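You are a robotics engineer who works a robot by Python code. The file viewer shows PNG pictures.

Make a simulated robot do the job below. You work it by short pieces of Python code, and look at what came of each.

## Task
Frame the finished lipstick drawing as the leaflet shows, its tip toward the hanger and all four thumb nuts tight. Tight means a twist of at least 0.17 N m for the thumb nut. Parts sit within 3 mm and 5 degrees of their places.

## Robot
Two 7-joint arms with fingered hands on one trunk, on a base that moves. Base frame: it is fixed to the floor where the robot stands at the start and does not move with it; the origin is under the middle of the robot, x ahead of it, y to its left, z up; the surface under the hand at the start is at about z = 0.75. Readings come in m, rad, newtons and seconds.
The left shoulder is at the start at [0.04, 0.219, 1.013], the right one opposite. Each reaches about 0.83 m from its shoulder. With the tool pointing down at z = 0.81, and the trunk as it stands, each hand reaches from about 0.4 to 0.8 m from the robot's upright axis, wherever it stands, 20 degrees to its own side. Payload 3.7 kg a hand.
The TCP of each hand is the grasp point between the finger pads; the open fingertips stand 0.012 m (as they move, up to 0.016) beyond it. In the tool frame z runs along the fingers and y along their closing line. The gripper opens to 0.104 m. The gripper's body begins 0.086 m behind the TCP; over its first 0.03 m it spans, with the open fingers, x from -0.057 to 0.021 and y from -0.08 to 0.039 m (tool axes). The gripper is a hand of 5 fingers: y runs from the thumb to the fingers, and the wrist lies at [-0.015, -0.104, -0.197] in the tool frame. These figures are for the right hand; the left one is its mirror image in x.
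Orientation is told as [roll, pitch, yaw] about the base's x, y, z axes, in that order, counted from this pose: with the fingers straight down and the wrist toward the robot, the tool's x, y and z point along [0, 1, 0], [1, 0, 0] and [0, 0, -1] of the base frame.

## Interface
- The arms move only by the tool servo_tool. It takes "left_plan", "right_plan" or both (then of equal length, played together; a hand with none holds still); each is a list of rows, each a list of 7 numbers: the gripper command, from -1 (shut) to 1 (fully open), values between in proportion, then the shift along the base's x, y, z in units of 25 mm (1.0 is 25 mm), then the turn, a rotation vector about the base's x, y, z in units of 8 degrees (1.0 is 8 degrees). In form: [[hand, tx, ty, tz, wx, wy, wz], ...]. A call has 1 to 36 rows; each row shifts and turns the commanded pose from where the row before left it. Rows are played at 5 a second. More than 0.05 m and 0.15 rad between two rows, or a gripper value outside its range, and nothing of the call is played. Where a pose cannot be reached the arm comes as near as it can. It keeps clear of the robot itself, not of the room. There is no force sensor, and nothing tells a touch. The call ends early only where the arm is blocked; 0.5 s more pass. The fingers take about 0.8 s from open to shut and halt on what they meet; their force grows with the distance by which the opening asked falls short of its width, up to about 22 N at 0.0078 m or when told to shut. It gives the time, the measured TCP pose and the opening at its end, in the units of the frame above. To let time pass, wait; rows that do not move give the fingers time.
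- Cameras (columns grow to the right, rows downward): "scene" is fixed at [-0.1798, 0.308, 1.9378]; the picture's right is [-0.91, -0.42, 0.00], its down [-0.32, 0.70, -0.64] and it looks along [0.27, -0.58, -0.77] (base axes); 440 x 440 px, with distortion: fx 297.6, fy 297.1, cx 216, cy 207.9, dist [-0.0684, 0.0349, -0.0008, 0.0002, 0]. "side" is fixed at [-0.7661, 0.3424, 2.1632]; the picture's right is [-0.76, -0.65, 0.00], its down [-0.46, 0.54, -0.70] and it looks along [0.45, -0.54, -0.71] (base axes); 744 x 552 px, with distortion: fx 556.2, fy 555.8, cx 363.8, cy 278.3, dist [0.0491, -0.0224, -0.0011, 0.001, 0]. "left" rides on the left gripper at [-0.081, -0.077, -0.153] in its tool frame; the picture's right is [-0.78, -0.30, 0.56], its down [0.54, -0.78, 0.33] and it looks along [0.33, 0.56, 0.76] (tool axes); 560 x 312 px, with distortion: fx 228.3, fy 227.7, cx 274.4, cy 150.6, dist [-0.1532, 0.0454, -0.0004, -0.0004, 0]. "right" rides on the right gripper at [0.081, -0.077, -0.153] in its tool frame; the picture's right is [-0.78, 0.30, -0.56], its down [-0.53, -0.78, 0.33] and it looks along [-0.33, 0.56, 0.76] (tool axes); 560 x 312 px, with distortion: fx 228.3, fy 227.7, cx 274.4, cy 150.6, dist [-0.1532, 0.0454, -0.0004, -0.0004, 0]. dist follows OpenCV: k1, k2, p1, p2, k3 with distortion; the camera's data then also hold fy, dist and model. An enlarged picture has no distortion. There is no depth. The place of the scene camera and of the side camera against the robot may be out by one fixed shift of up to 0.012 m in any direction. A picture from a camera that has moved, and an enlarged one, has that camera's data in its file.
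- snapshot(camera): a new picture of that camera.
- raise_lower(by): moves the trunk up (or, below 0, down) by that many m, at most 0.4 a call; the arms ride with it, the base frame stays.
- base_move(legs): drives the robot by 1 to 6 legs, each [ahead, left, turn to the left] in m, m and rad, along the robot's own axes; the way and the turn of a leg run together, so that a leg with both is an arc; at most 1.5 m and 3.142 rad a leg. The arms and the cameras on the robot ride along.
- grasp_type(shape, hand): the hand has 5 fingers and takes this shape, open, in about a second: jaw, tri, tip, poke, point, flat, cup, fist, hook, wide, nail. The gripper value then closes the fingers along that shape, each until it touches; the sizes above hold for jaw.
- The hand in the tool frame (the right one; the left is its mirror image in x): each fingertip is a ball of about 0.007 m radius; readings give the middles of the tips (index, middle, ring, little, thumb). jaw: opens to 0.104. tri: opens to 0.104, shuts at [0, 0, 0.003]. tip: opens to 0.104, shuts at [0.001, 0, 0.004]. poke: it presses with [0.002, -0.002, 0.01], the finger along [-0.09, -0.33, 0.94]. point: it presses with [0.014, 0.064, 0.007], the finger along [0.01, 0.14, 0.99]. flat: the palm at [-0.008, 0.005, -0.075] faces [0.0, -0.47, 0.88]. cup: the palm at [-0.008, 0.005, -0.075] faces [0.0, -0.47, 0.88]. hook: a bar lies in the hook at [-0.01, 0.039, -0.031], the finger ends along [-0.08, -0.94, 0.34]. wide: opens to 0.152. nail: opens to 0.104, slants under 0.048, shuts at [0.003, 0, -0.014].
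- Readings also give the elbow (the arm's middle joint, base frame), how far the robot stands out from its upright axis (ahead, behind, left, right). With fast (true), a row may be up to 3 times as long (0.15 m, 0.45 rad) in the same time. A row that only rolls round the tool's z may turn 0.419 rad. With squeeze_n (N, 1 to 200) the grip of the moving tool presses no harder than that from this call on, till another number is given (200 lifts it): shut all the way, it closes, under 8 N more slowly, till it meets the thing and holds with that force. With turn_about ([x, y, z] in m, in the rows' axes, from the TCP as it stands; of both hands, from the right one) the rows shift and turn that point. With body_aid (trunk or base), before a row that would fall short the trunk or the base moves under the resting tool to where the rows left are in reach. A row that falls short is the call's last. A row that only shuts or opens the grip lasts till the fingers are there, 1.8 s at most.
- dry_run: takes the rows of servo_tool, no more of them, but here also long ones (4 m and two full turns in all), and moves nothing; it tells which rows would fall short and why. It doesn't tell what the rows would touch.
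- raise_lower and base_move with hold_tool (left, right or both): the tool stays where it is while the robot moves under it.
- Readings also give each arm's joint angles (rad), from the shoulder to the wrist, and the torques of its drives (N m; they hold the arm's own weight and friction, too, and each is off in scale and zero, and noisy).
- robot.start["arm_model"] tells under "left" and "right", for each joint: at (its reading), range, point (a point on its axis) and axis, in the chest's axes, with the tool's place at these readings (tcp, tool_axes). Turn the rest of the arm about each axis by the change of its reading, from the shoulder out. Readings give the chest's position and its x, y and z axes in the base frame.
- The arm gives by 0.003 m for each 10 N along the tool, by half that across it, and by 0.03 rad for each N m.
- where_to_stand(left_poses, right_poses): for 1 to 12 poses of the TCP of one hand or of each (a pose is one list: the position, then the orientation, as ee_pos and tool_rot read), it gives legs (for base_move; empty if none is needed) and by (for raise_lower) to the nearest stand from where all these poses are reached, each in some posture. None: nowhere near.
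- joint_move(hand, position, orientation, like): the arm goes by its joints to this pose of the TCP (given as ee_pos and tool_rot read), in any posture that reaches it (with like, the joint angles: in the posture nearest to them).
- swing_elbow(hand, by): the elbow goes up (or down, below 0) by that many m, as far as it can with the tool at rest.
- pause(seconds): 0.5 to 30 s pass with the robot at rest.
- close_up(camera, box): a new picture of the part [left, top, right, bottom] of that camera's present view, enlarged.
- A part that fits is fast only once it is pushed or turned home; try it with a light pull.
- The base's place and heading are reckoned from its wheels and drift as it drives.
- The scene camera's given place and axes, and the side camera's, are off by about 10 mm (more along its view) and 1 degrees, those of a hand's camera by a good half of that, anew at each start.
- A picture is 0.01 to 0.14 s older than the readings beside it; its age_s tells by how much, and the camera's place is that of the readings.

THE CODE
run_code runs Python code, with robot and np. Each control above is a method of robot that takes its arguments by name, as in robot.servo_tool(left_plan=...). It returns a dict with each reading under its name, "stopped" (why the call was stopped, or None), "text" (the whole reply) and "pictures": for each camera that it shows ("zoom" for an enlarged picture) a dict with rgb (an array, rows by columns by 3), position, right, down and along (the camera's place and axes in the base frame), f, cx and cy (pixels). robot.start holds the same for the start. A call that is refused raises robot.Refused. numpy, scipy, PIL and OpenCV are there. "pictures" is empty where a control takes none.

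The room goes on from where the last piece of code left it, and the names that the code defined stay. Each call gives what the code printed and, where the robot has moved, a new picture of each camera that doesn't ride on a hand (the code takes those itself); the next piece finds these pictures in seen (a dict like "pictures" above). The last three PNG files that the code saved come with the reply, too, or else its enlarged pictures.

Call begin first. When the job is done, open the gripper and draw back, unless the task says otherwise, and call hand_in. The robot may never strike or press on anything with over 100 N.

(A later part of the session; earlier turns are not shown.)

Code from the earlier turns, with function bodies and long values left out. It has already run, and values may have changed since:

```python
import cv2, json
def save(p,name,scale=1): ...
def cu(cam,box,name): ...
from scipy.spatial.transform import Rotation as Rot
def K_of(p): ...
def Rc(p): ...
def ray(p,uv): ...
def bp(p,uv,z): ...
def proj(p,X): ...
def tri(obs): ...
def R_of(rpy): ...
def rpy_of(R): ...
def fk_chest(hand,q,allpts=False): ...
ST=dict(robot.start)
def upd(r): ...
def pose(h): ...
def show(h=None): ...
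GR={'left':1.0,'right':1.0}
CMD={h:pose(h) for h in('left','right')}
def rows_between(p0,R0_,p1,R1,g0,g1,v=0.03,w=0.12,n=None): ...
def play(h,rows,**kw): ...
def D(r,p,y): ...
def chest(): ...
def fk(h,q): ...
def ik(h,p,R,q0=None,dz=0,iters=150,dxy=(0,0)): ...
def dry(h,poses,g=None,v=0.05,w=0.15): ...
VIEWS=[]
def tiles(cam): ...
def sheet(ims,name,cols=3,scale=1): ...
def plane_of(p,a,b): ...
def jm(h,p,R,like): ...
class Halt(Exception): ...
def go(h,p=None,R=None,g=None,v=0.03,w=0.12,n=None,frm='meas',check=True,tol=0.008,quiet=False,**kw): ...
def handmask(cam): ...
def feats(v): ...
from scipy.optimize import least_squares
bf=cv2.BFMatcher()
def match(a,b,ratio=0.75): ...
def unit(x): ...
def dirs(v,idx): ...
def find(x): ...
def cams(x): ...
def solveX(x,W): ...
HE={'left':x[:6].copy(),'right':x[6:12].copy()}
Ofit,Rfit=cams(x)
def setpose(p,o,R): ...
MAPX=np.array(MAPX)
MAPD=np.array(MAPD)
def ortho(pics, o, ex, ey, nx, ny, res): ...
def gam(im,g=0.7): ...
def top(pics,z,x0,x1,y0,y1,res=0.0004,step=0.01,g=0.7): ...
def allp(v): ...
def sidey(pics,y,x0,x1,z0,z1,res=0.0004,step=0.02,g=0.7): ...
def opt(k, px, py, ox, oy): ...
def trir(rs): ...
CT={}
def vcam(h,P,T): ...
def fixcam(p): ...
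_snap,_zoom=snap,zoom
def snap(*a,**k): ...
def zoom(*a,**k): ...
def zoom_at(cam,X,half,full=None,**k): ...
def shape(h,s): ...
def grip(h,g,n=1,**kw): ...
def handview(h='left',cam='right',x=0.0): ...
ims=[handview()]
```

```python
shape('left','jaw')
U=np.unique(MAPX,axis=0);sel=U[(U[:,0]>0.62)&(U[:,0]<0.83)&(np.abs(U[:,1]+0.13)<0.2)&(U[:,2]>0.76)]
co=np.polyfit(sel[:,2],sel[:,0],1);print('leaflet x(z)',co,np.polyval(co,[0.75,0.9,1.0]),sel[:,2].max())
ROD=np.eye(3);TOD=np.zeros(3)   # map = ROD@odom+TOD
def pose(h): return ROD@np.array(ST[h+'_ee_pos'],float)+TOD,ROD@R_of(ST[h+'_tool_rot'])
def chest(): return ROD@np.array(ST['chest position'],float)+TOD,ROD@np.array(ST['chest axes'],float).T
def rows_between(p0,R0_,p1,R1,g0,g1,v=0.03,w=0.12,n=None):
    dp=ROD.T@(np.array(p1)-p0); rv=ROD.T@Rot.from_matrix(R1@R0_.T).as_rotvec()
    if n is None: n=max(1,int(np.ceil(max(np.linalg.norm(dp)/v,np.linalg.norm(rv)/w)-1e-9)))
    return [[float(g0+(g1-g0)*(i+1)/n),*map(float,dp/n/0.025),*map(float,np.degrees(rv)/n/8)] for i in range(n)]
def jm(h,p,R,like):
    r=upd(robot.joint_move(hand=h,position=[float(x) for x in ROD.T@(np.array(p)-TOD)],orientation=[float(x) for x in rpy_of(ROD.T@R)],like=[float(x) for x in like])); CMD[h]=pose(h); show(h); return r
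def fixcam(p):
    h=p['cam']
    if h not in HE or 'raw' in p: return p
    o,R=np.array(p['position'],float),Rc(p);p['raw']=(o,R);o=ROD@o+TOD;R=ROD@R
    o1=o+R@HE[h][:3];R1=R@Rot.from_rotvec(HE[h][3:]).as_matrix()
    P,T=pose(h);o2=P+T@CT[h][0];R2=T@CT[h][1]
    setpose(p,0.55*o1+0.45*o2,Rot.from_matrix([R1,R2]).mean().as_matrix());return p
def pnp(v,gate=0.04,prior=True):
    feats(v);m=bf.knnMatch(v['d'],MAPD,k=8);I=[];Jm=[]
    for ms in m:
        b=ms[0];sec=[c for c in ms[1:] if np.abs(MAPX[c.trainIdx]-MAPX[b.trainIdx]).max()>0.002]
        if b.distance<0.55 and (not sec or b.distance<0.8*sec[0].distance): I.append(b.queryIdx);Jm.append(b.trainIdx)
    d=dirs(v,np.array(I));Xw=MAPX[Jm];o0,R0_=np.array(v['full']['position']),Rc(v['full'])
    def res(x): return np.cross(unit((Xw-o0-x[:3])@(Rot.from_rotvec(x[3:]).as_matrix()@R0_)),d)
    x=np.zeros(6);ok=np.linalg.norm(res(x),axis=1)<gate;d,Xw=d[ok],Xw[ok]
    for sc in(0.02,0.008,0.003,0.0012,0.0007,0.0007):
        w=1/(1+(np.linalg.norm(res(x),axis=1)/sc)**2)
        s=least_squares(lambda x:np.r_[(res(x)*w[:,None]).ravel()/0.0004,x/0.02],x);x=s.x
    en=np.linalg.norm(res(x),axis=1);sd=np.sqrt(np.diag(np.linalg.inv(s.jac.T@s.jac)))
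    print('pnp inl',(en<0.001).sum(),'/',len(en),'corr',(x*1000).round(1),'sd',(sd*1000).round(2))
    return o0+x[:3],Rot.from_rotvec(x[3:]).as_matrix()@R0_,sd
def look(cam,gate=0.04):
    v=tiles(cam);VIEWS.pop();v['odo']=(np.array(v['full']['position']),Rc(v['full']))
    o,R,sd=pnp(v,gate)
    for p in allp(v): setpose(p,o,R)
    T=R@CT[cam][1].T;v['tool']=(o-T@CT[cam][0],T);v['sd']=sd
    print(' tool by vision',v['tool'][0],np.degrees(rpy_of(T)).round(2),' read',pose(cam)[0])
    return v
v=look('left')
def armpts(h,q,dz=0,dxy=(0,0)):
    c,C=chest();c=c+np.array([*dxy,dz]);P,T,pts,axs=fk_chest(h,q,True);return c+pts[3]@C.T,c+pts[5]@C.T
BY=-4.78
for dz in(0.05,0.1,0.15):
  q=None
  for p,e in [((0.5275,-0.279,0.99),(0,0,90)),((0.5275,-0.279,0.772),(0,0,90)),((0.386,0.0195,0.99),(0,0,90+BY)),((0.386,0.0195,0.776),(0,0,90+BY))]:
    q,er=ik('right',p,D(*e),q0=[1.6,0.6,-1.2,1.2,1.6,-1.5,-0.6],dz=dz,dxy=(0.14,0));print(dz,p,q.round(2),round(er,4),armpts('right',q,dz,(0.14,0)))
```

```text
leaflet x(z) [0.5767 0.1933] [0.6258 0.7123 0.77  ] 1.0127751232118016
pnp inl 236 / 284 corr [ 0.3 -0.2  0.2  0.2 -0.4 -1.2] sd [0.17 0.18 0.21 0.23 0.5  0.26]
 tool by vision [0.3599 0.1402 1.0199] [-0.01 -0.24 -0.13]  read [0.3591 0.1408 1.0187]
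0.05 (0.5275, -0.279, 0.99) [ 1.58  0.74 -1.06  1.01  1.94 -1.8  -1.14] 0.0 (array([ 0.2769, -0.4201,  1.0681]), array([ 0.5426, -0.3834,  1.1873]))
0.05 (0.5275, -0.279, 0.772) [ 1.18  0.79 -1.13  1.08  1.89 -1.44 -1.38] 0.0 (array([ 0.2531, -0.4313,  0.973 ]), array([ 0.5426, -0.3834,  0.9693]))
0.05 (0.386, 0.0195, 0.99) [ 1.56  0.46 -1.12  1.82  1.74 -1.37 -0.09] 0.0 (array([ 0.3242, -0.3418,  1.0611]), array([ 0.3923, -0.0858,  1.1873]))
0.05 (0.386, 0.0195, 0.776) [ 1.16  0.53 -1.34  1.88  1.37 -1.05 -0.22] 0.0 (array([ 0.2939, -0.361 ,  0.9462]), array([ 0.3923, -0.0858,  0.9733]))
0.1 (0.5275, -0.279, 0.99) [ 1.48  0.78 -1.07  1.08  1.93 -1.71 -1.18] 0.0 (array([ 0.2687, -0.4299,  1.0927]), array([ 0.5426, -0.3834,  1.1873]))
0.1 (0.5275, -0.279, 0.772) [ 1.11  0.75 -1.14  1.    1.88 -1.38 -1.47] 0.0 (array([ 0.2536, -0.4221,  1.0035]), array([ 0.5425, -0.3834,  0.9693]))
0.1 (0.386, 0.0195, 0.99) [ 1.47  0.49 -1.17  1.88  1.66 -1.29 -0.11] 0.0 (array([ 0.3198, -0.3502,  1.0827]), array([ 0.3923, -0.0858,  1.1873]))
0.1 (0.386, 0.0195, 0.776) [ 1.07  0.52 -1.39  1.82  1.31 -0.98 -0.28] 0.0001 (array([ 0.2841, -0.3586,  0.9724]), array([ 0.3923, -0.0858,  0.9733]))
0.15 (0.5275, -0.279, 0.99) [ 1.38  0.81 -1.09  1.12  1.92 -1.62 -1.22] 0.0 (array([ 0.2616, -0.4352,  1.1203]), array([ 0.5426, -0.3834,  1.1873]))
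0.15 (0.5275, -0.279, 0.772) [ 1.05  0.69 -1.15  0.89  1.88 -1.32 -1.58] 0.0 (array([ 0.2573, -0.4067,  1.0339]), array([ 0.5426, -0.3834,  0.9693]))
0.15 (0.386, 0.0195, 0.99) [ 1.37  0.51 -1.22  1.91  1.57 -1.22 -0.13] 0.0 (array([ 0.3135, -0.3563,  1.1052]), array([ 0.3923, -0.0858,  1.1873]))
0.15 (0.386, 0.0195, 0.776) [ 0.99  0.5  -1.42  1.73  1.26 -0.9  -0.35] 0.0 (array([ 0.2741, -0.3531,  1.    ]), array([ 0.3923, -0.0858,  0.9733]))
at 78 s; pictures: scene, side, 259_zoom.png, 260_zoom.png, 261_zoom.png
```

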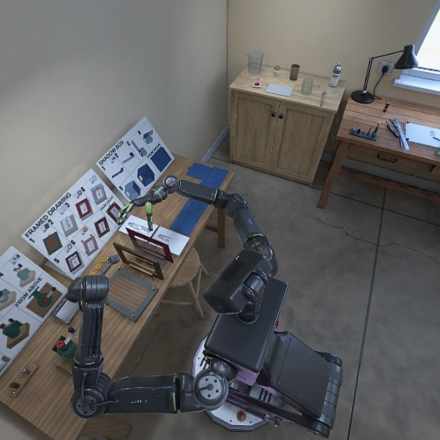

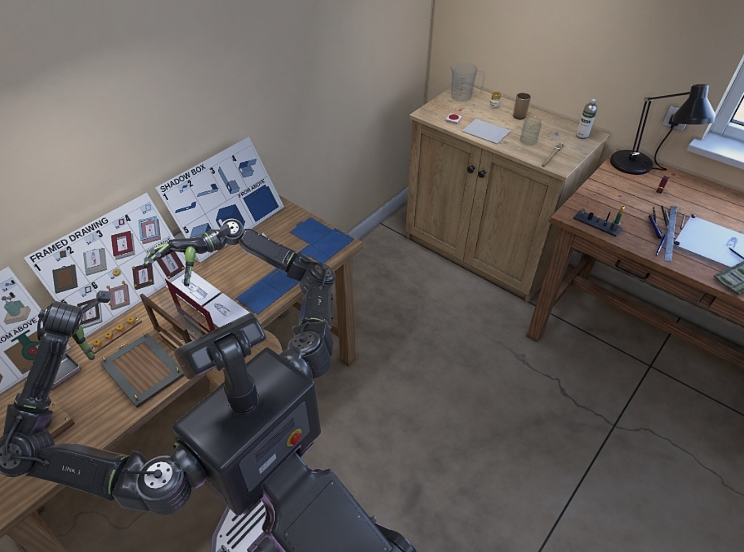

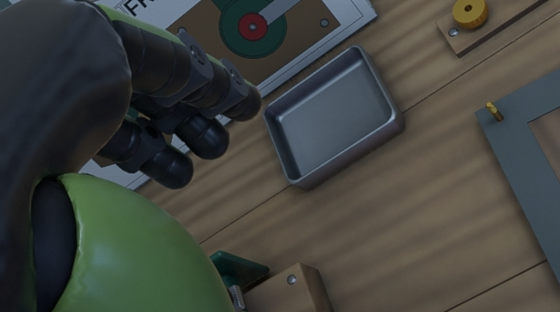

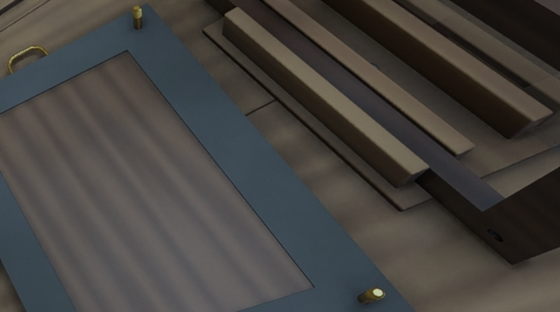

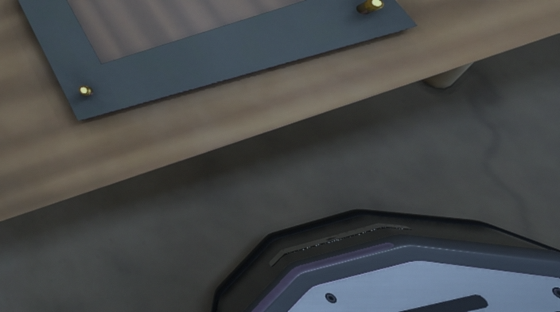

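```python
go('right',(0.34,-0.30,1.03),D(10,-10,40))
go('left',(0.30,0.14,1.0),D(0,-10,-20))
print(ST['stands out'])
upd(robot.raise_lower(by=0.12)); upd(robot.base_move(legs=[[0.13,0,0]])); print(ST['robot x, y, heading'],ST['chest position'],ST['stands out']);show()
def reloc(vs):
    global ROD,TOD
    dyaw=np.mean([Rot.from_matrix(Rc(v['full'])@v['odo'][1].T).as_rotvec()[2] for v in vs]);Rz=Rot.from_rotvec([0,0,dyaw]).as_matrix()
    t=np.mean([v['full']['position']-Rz@v['odo'][0] for v in vs],0);t[2]=0
    ROD=Rz@ROD;TOD=Rz@TOD+t;print('odom->map yaw',np.degrees(Rot.from_matrix(ROD).as_rotvec()[2]).round(3),'t',TOD)
    for h in CMD: CMD[h]=pose(h)
vs=[look('left',0.06),look('right',0.06)];reloc(vs);sheet([v['full'] for v in vs],'a.png',2)
```

```text
right at [ 0.3394 -0.2997  1.0311] err mm [-0.6  0.3  1.1] deg [ 0.08  0.03 -0.16] open 0.1033 elbow [0.0367, -0.5002, 1.0374]
left at [0.3004 0.1418 0.9988] err mm [ 0.4  1.8 -1.2] deg [0.   0.34 0.21] open 0.1028 elbow [0.1191, 0.4409, 1.016]
[0.57, 0.418, 0.514, 0.57]
[-0.0173, 0.0015, -0.0] [-0.0113, -0.0007, 1.1301] [0.572, 0.363, 0.514, 0.569]
left pos [0.4367 0.1396 1.1196] rpy [ -0.23  -9.51 -19.88] open 0.1028 q [ 1.54  0.82 -0.89  2.13  1.25 -1.63  0.84] t 85.5
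right pos [ 0.4747 -0.3001  1.1495] rpy [10.26 -9.97 39.76] open 0.1033 q [ 1.68  1.15 -1.07  1.53  1.95 -1.41 -0.16] t 85.5
pnp inl 402 / 479 corr [-2.6  0.3 -0.8  0.4 -2.   0.2] sd [0.21 0.14 0.18 0.2  0.44 0.2 ]
 tool by vision [0.4339 0.1401 1.1193] [ -0.17  -9.59 -19.89]  read [0.4367 0.1396 1.1196]
pnp inl 403 / 499 corr [-3.   0.5 -0.3 -0.2 -1.5  1.2] sd [0.17 0.1  0.13 0.16 0.31 0.16]
 tool by vision [ 0.4722 -0.2995  1.1495] [10.12 -9.99 39.86]  read [ 0.4747 -0.3001  1.1495]
odom->map yaw 0.041 t [-0.0029  0.0002  0.    ]
at 85 s; pictures: scene, side, a.png
```

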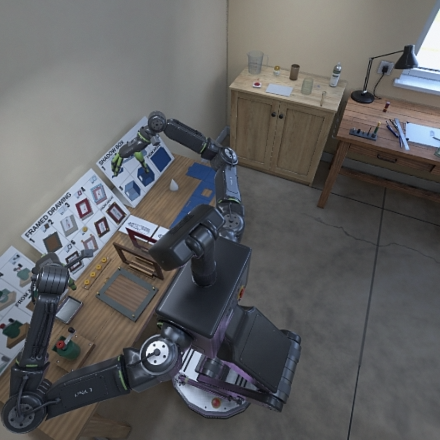

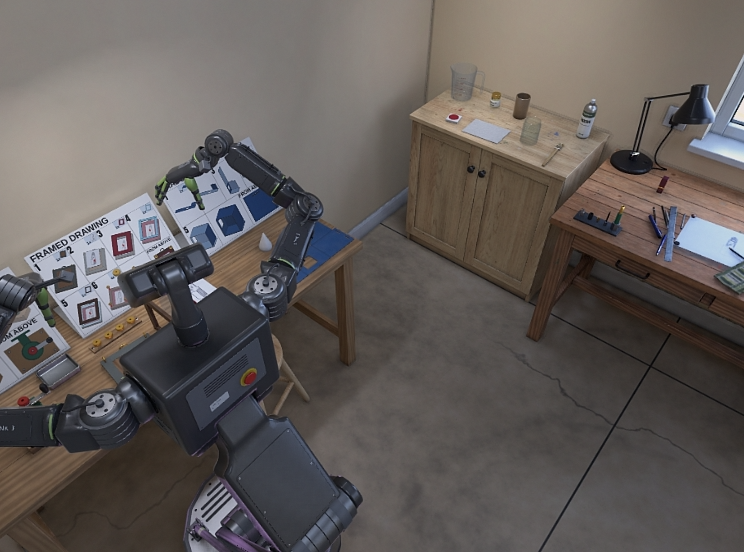

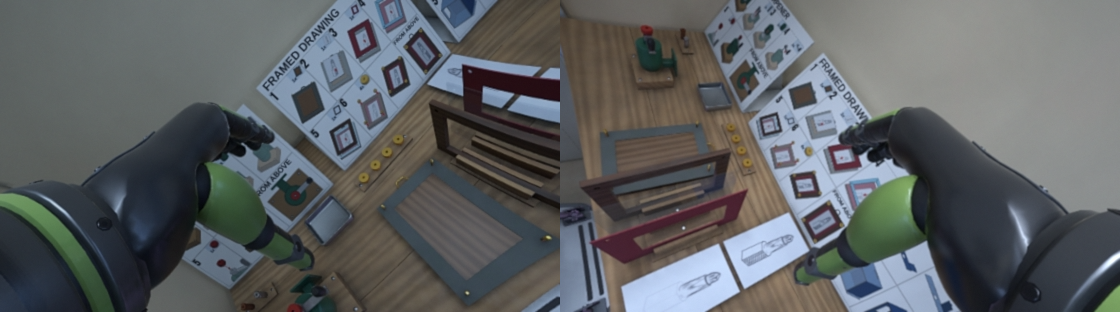

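```python
upd(robot.swing_elbow(hand='left',by=-0.08)); print(ST['left_elbow'],ST['stands out']); CMD['left']=pose('left')
CARD=np.array([0.5275,-0.2792,0.7693])
go('right',(0.5275,-0.2792,1.0),D(0,0,90))
shape('right','wide'); grip('right',0.54)
go('right',(0.5275,-0.2792,0.86),D(0,0,90),v=0.02)
v=look('right')
sheet([top(allp(v),0.7693,0.42,0.63,-0.36,-0.2,res=0.0003,step=0.01,g=1.2)],'a.png',1)
save(v['full'],'b.png',2)
```

```text
[0.2972, 0.366, 1.0564] [0.57, 0.365, 0.439, 0.57]
right at [ 0.5289 -0.2781  1.0009] err mm [1.4 1.1 0.9] deg [-0.    0.06  0.11] open 0.1033 elbow [0.2646, -0.4268, 1.1225]
right open 0.1173 [[0.0062, 0.0649, -0.0018], [-0.0105, 0.0661, -0.0001], [-0.028, 0.0658, -0.0039], [-0.0421, 0.0606, -0.0211], [-0.0001, -0.0658, -0.0019]]
right at [ 0.5277 -0.2803  0.8593] err mm [ 0.2 -1.1 -0.7] deg [0.11 0.06 0.11] open 0.1171 elbow [0.2488, -0.43, 1.0615]
pnp inl 59 / 111 corr [ 1.3  0.2  0.5 -1.1  1.7  0.8] sd [0.18 0.08 0.17 0.34 0.49 0.24]
 tool by vision [ 0.5279 -0.2789  0.8602] [ 0.12 -0.03 90.15]  read [ 0.5277 -0.2803  0.8593]
at 94 s; pictures: scene, side, a.png, b.png
```

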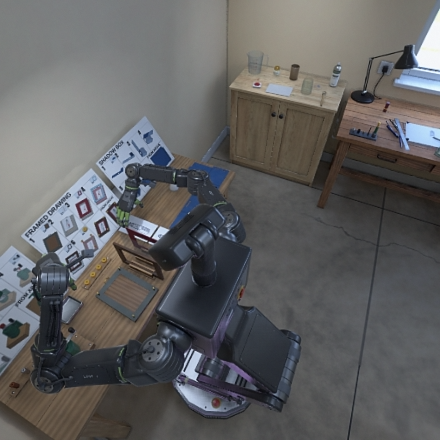

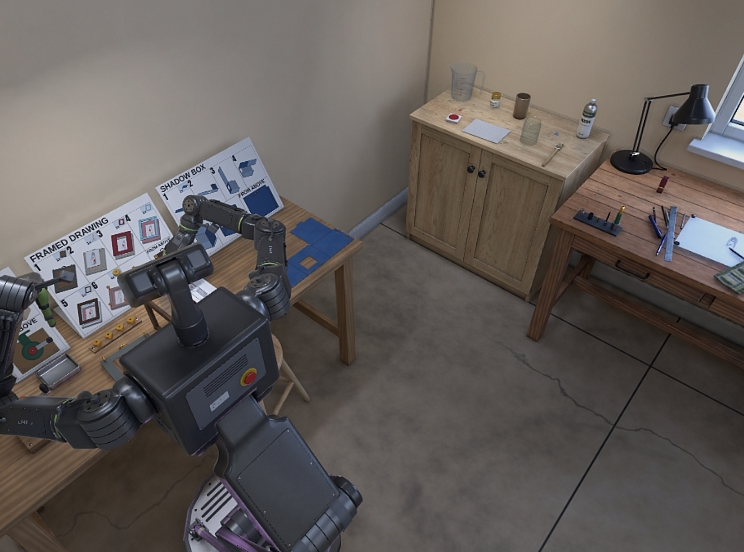

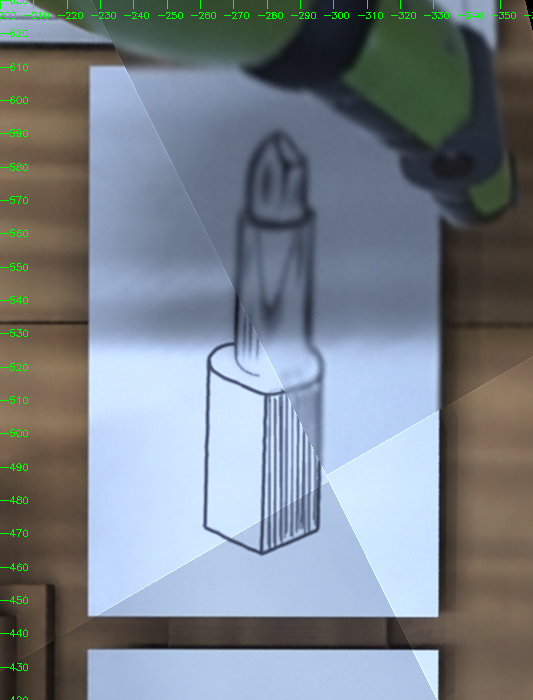

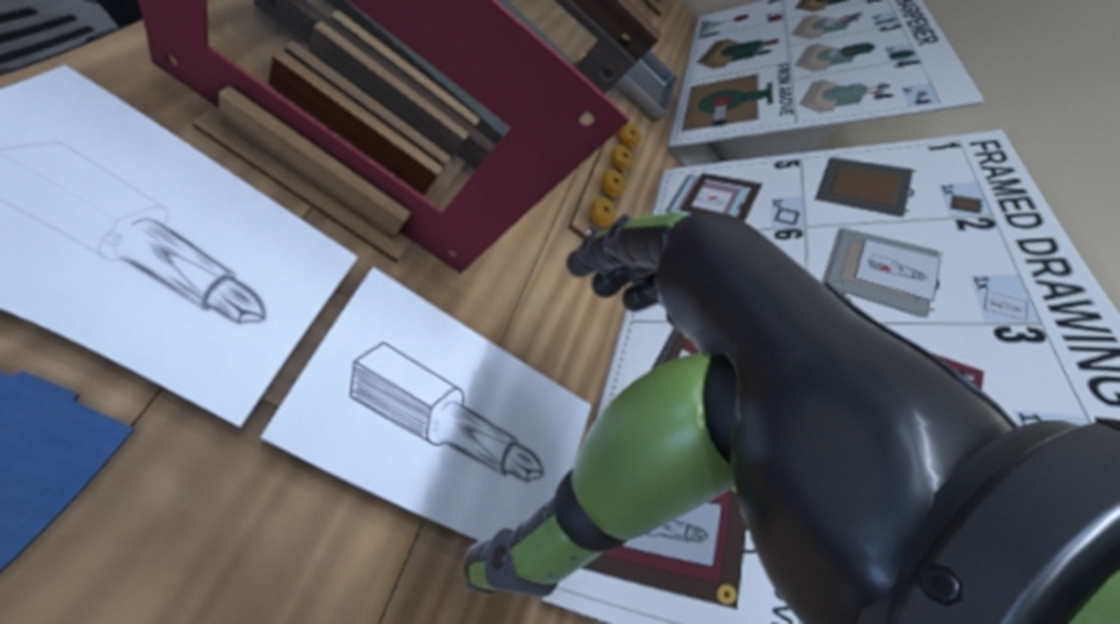

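```python
def nudge(h,dp=(0,0,0),rv=(0,0,0),g=None,v=0.01,w=0.05,n=None,**kw):
    p0,R0_=CMD[h];return go(h,p0+np.array(dp,float),Rot.from_rotvec(np.radians(rv)).as_matrix()@R0_,g=g,v=v,w=w,n=n,frm='cmd',**kw)
nudge('right',(0,0,0.785-0.8602),v=0.015)
nudge('right',(0,0,0.7722-0.785),v=0.005)
v=look('right')
save(v['full'],'a.png',2)
P,T=v['tool']
z1=zoom_at('right',[P+T@np.array([0,-0.058,0])],25,full=v['full']);z2=zoom_at('right',[P+T@np.array([0,0.058,0])],25,full=v['full']);sheet([z1,z2],'b.png',2)
```

```text
right at [ 0.5276 -0.2806  0.7847] err mm [ 0.1 -1.4 -0.1] deg [0.11 0.06 0.11] open 0.1171 elbow [0.2536, -0.4129, 1.0294]
right at [ 0.529  -0.2785  0.7706] err mm [ 1.5  0.7 -1.4] deg [0.11 0.06 0.11] open 0.1171 elbow [0.255, -0.4066, 1.0235]
pnp inl 22 / 85 corr [ 0.9  0.5  0.9 -0.2  0.4 -0.3] sd [0.13 0.08 0.14 0.48 0.54 0.27]
 tool by vision [ 0.5287 -0.2778  0.7721] [ 0.02 -0.06 90.08]  read [ 0.529  -0.2785  0.7706]
at 97 s; pictures: scene, side, a.png, b.png
```

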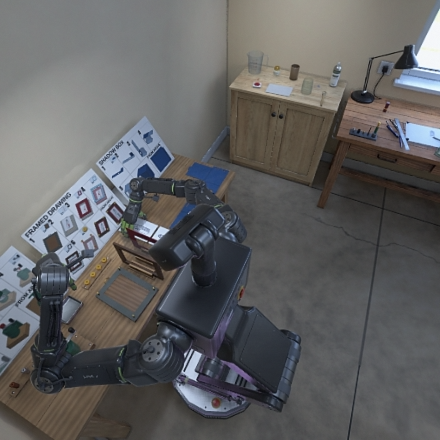

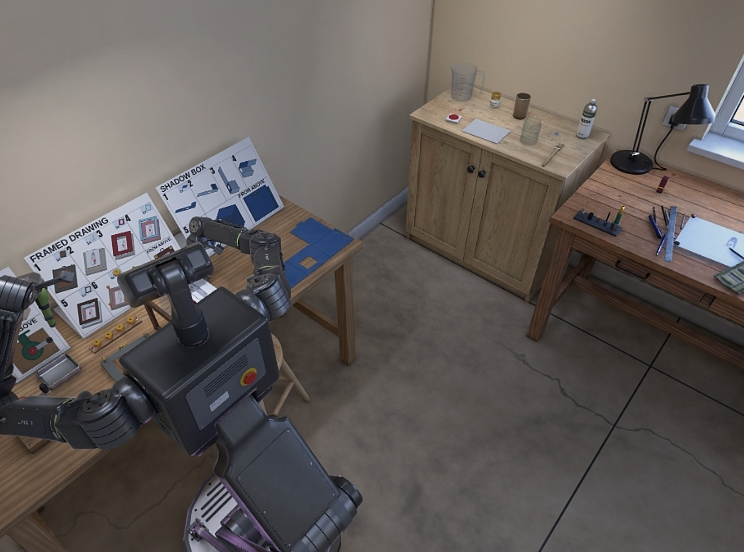

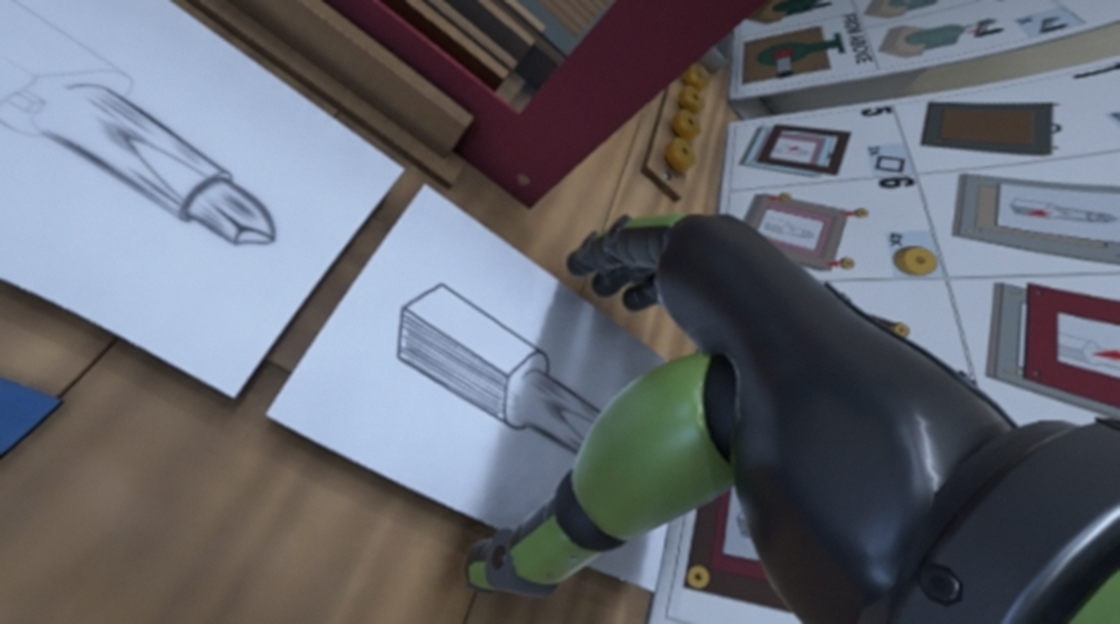

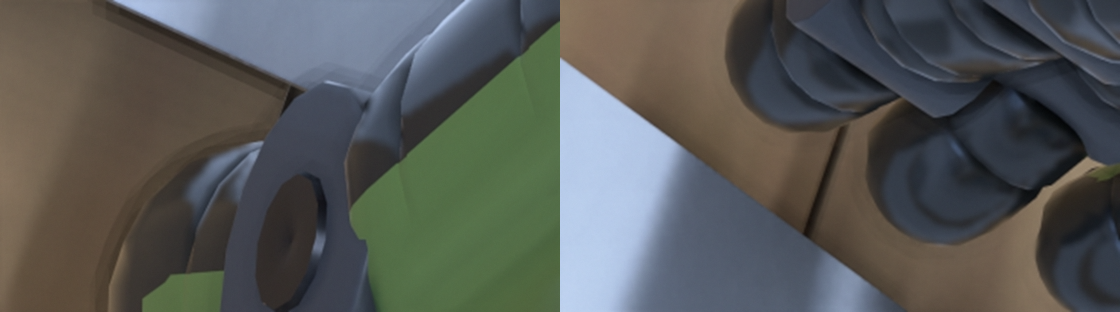

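```python
nudge('right',(-0.001,-0.001,-0.0005))
grip('right',0.28,squeeze_n=7)
a=snap('right')
nudge('right',(0,0,0.015),v=0.005)
b=snap('right');print(ST['right_fingertips']);sheet([a,b],'a.png',1,2)
```

```text
right at [ 0.5262 -0.2815  0.7721] err mm [-0.3 -1.3  0.6] deg [ 0.11 -0.06  0.11] open 0.1171 elbow [0.2531, -0.4106, 1.0209]
right open 0.1016 [[0.006, 0.0573, 0.0025], [-0.0112, 0.0561, 0.0041], [-0.0277, 0.0554, 0.0003], [-0.0424, 0.0527, -0.0161], [0.0004, -0.0603, 0.0014]]
right at [ 0.5266 -0.2793  0.7869] err mm [0.1 0.9 0.4] deg [-0.    0.06  0.11] open 0.0948 elbow [0.2543, -0.4143, 1.031]
[[0.0064, 0.0521, 0.0049], [-0.0115, 0.0548, 0.0039], [-0.0279, 0.0564, 0.0], [-0.043, 0.055, -0.0181], [0.0001, -0.0547, 0.0033]]
at 100 s; pictures: scene, side, a.png
```

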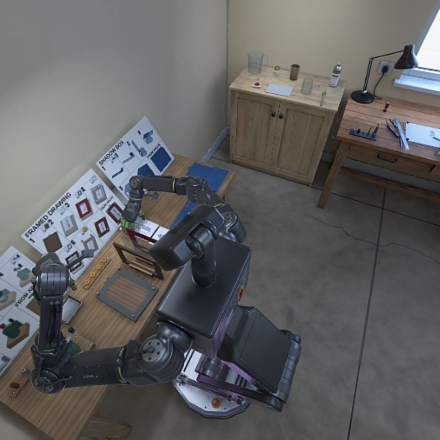

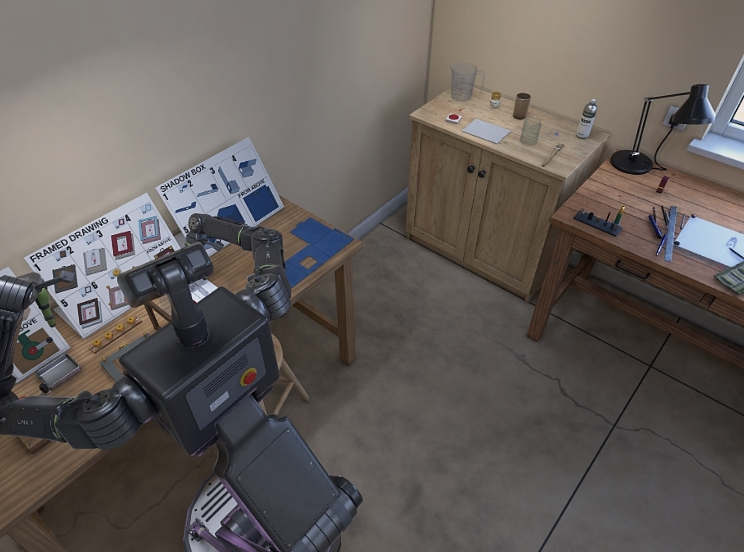

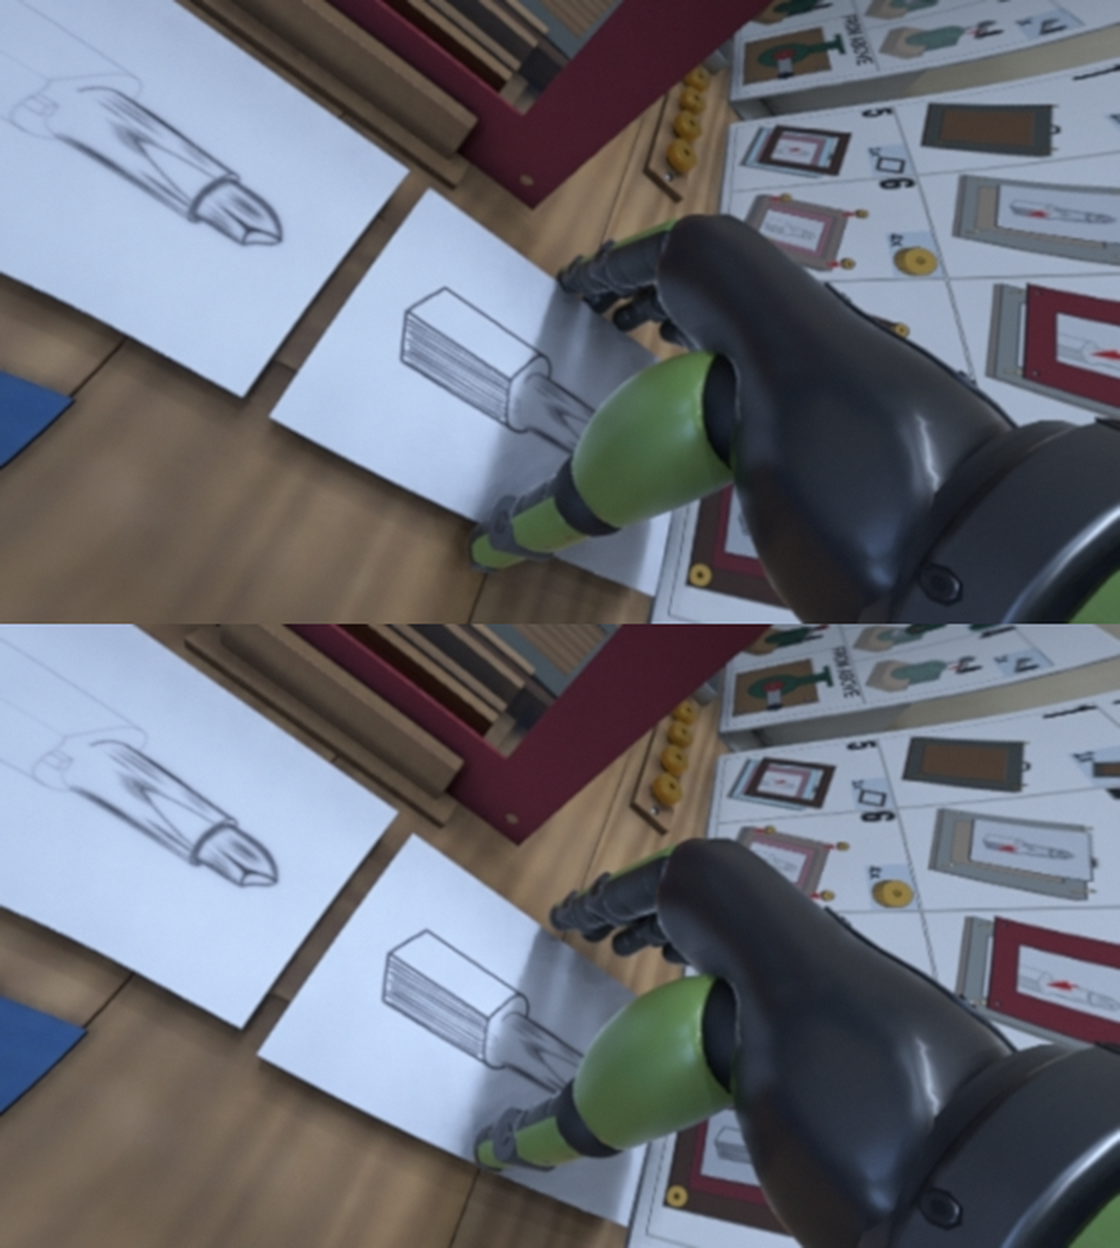

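```python
grip('right',0.54)
v=look('right')
sheet([top(allp(v),0.7693,0.42,0.63,-0.36,-0.2,res=0.0003,step=0.01,g=1.2)],'a.png',1)
P,T=v['tool']
nudge('right',np.array([0.5275,-0.2792,0.769])-P,v=0.005)
v=look('right')
```

```text
right open 0.1128 [[0.0059, 0.0633, 0.0019], [-0.0113, 0.0644, 0.0007], [-0.0286, 0.0656, -0.0027], [-0.043, 0.0629, -0.0228], [0.002, -0.0662, -0.0023]]
pnp inl 31 / 81 corr [ 1.5  0.8 -0.  -1.   1.7  0.8] sd [0.31 0.09 0.25 0.52 0.73 0.53]
 tool by vision [ 0.5274 -0.2787  0.7867] [ 0.05  0.02 90.13]  read [ 0.5266 -0.2793  0.7868]
right at [ 0.5267 -0.2799  0.7675] err mm [ 0.2  0.7 -1.3] deg [0.11 0.06 0.11] open 0.1127 elbow [0.2506, -0.4087, 1.0243]
pnp inl 16 / 63 corr [ 0.5  0.7  0.8 -0.8 -0.1 -0.3] sd [0.43 0.13 0.34 0.74 1.   0.81]
 tool by vision [ 0.5258 -0.2791  0.7682] [-0.   -0.06 90.1 ]  read [ 0.5267 -0.2799  0.7675]
at 102 s; pictures: scene, side, a.png
```

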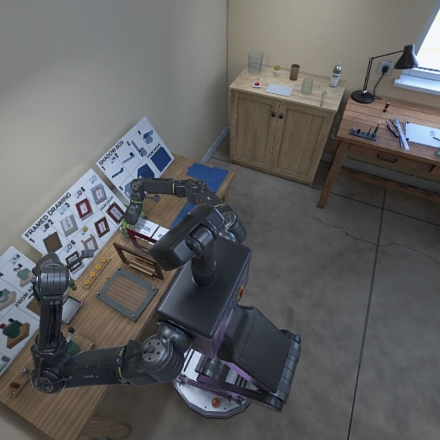

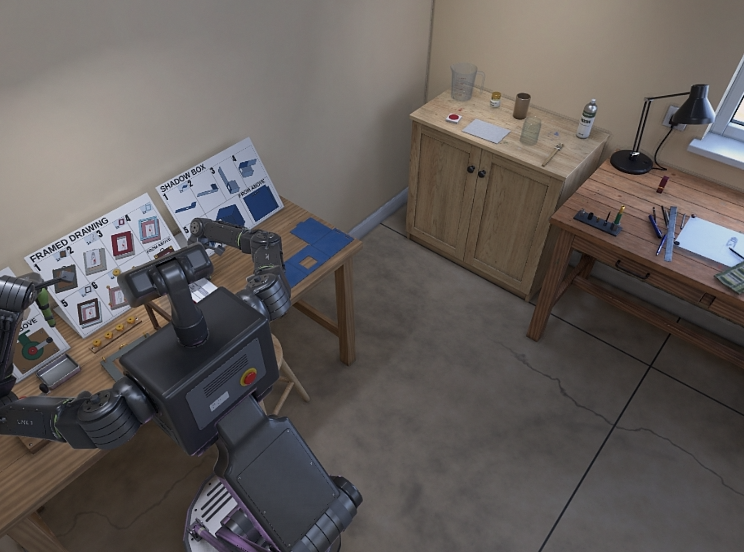

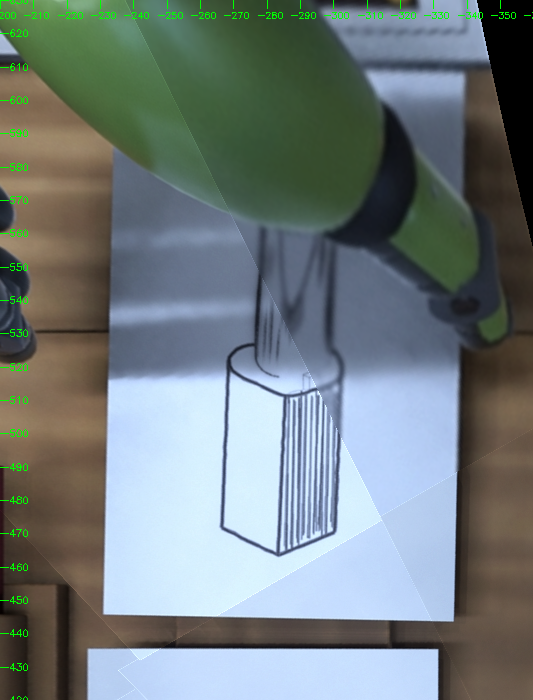

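```python
sheet([top(allp(v),0.7693,0.42,0.63,-0.36,-0.2,res=0.0003,step=0.01,g=1.2)],'a.png',1)
P,T=v['tool']
z1=zoom_at('right',[P+T@np.array([0,-0.058,0])],35,full=v['full']);z2=zoom_at('right',[P+T@np.array([0,0.058,0])],35,full=v['full']);sheet([z1,z2],'b.png',2)
save(v['full'],'c.png',2);print(ST['right_fingertips'])
```

```text
[[0.0059, 0.0633, 0.0019], [-0.0113, 0.0644, 0.0007], [-0.0286, 0.0656, -0.0027], [-0.043, 0.0629, -0.0228], [-0.0002, -0.0656, -0.0022]]
at 102 s; pictures: a.png, b.png, c.png
```

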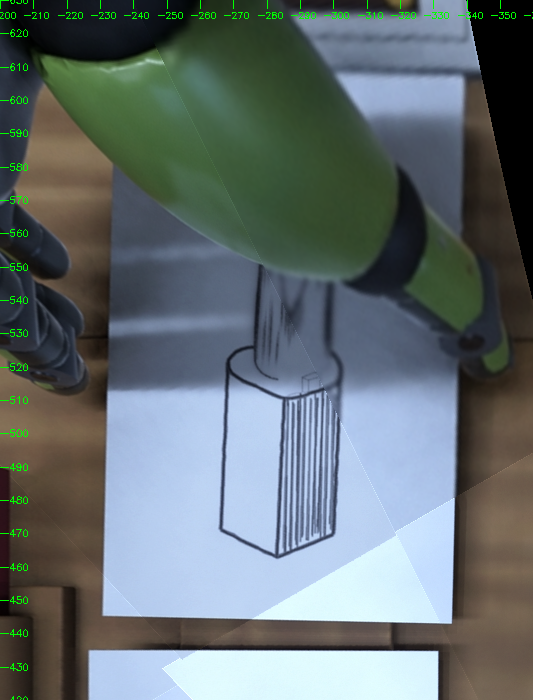

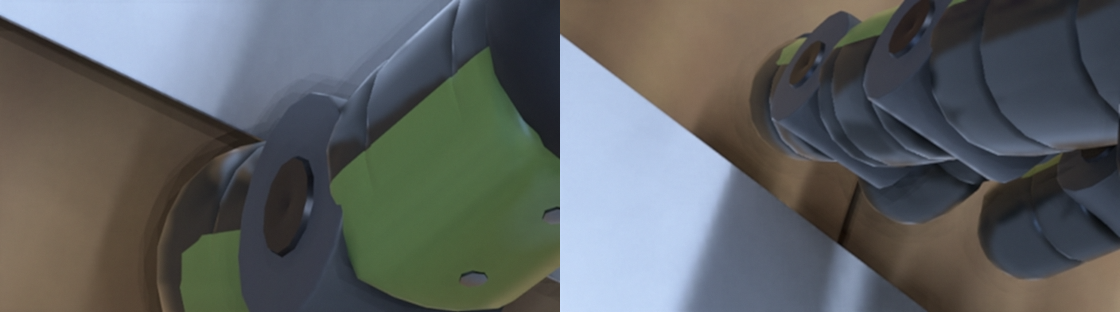

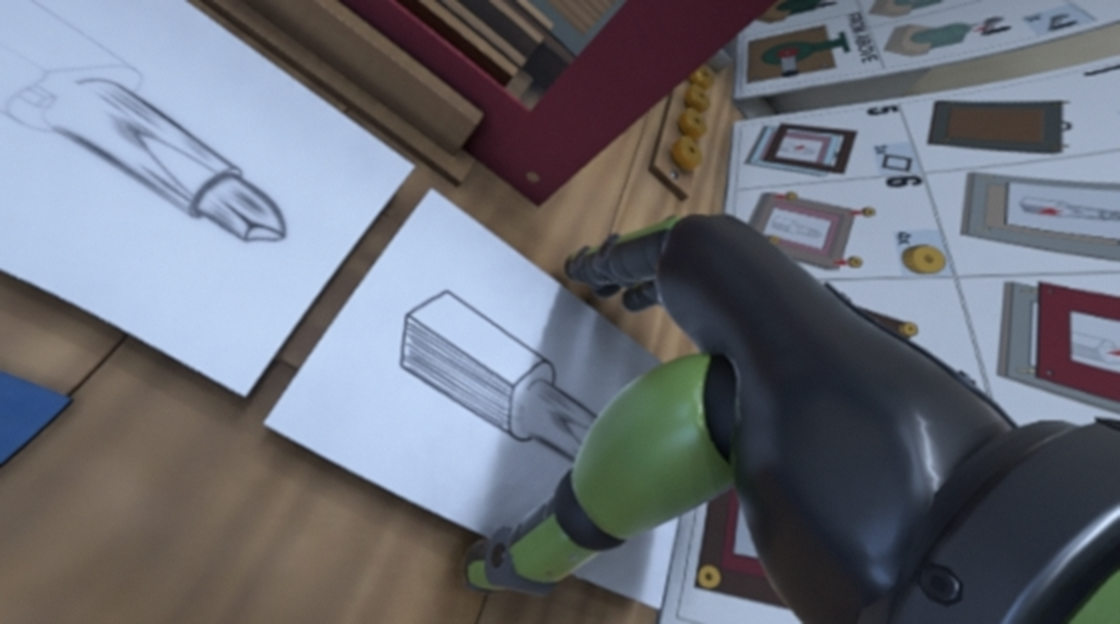

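```python
nudge('right',(0.001,-0.005,0.0),rv=(0,0,-1))
grip('right',0.28,squeeze_n=7)
a=snap('right')
nudge('right',(0,0,0.015),v=0.005)
b=snap('right');print(ST['right_fingertips']);sheet([a,b],'a.png',1,2)
```

```text
right at [ 0.5279 -0.2849  0.7658] err mm [ 0.4  0.7 -3. ] deg [ 0.06 -0.12  0.02] open 0.1127 elbow [0.2506, -0.4087, 1.0243]
right open 0.1012 [[0.0059, 0.0556, 0.0039], [-0.0105, 0.0552, 0.0036], [-0.0278, 0.0558, 0.0011], [-0.0419, 0.0502, -0.0161], [0.0001, -0.0614, 0.0007]]
right at [ 0.5268 -0.2859  0.7827] err mm [-0.7 -0.3 -1.1] deg [ 0.06 -0.12  0.08] open 0.0966 elbow [0.2511, -0.4168, 1.0272]
[[0.0058, 0.0532, 0.0054], [-0.0105, 0.0552, 0.0036], [-0.0269, 0.0557, 0.0014], [-0.0431, 0.0527, -0.0165], [0.0004, -0.053, 0.0037]]
at 105 s; pictures: scene, side, a.png
```

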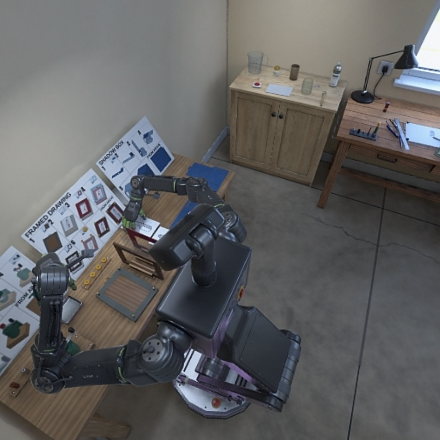

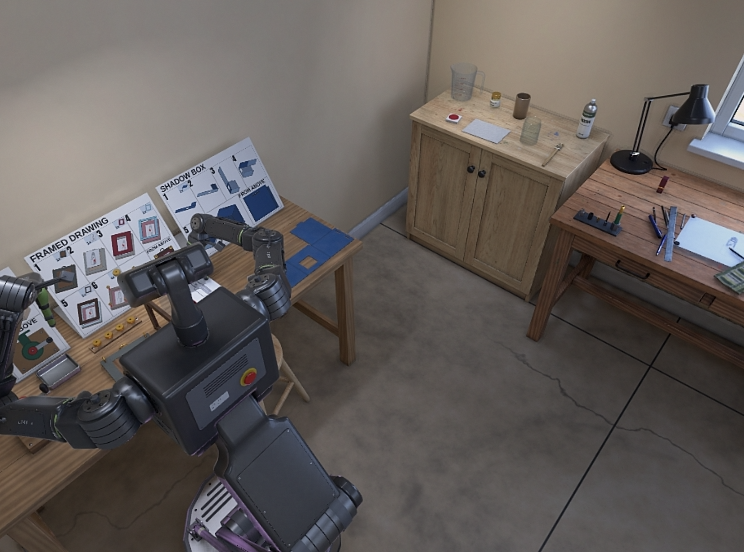

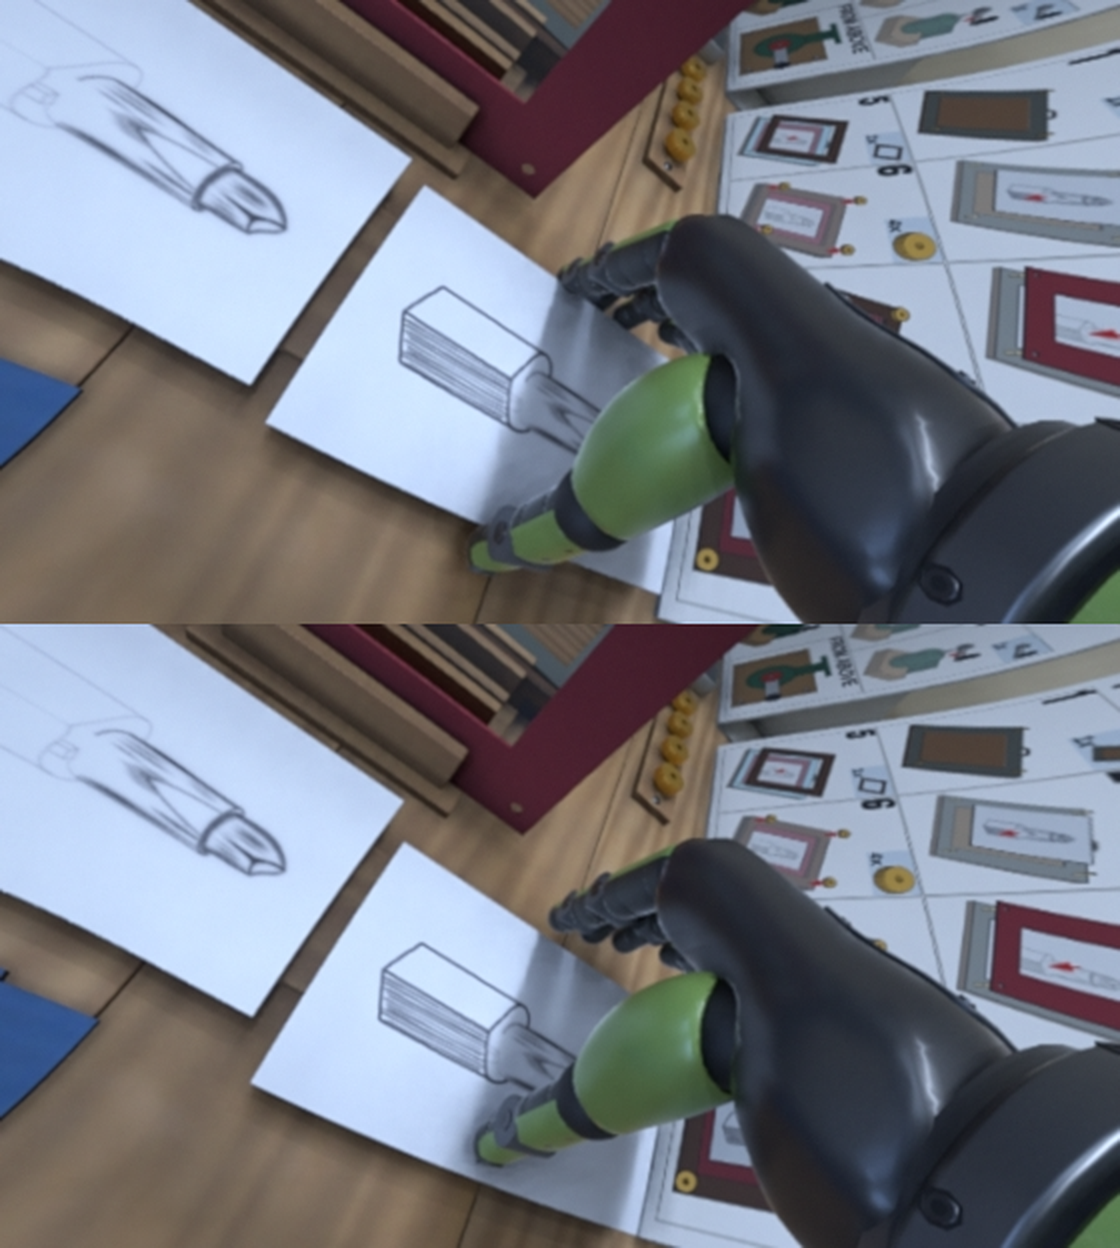

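```python
nudge('right',(0,0,0.04),v=0.01)
grip('right',0.7)
v=look('right')
sheet([top(allp(v),0.7693,0.42,0.63,-0.39,-0.2,res=0.0003,step=0.01,g=1.0)],'a.png',1)
save(v['full'],'b.png',2)
```

```text
right at [ 0.5267 -0.2856  0.8225] err mm [-0.8  0.  -1.3] deg [ 0.06 -0.12  0.08] open 0.0968 elbow [0.2487, -0.427, 1.0458]
right open 0.1302 [[0.0056, 0.0721, -0.0046], [-0.0116, 0.0709, -0.0041], [-0.0273, 0.0722, -0.0066], [-0.043, 0.0679, -0.028], [-0.0007, -0.0723, -0.0056]]
pnp inl 47 / 108 corr [ 1.9  0.4  2.  -2.2  3.6  2. ] sd [0.24 0.09 0.19 0.33 0.57 0.35]
 tool by vision [ 0.5283 -0.2847  0.8241] [ 0.17  0.06 89.2 ]  read [ 0.5268 -0.2855  0.8222]
at 107 s; pictures: scene, side, a.png, b.png
```

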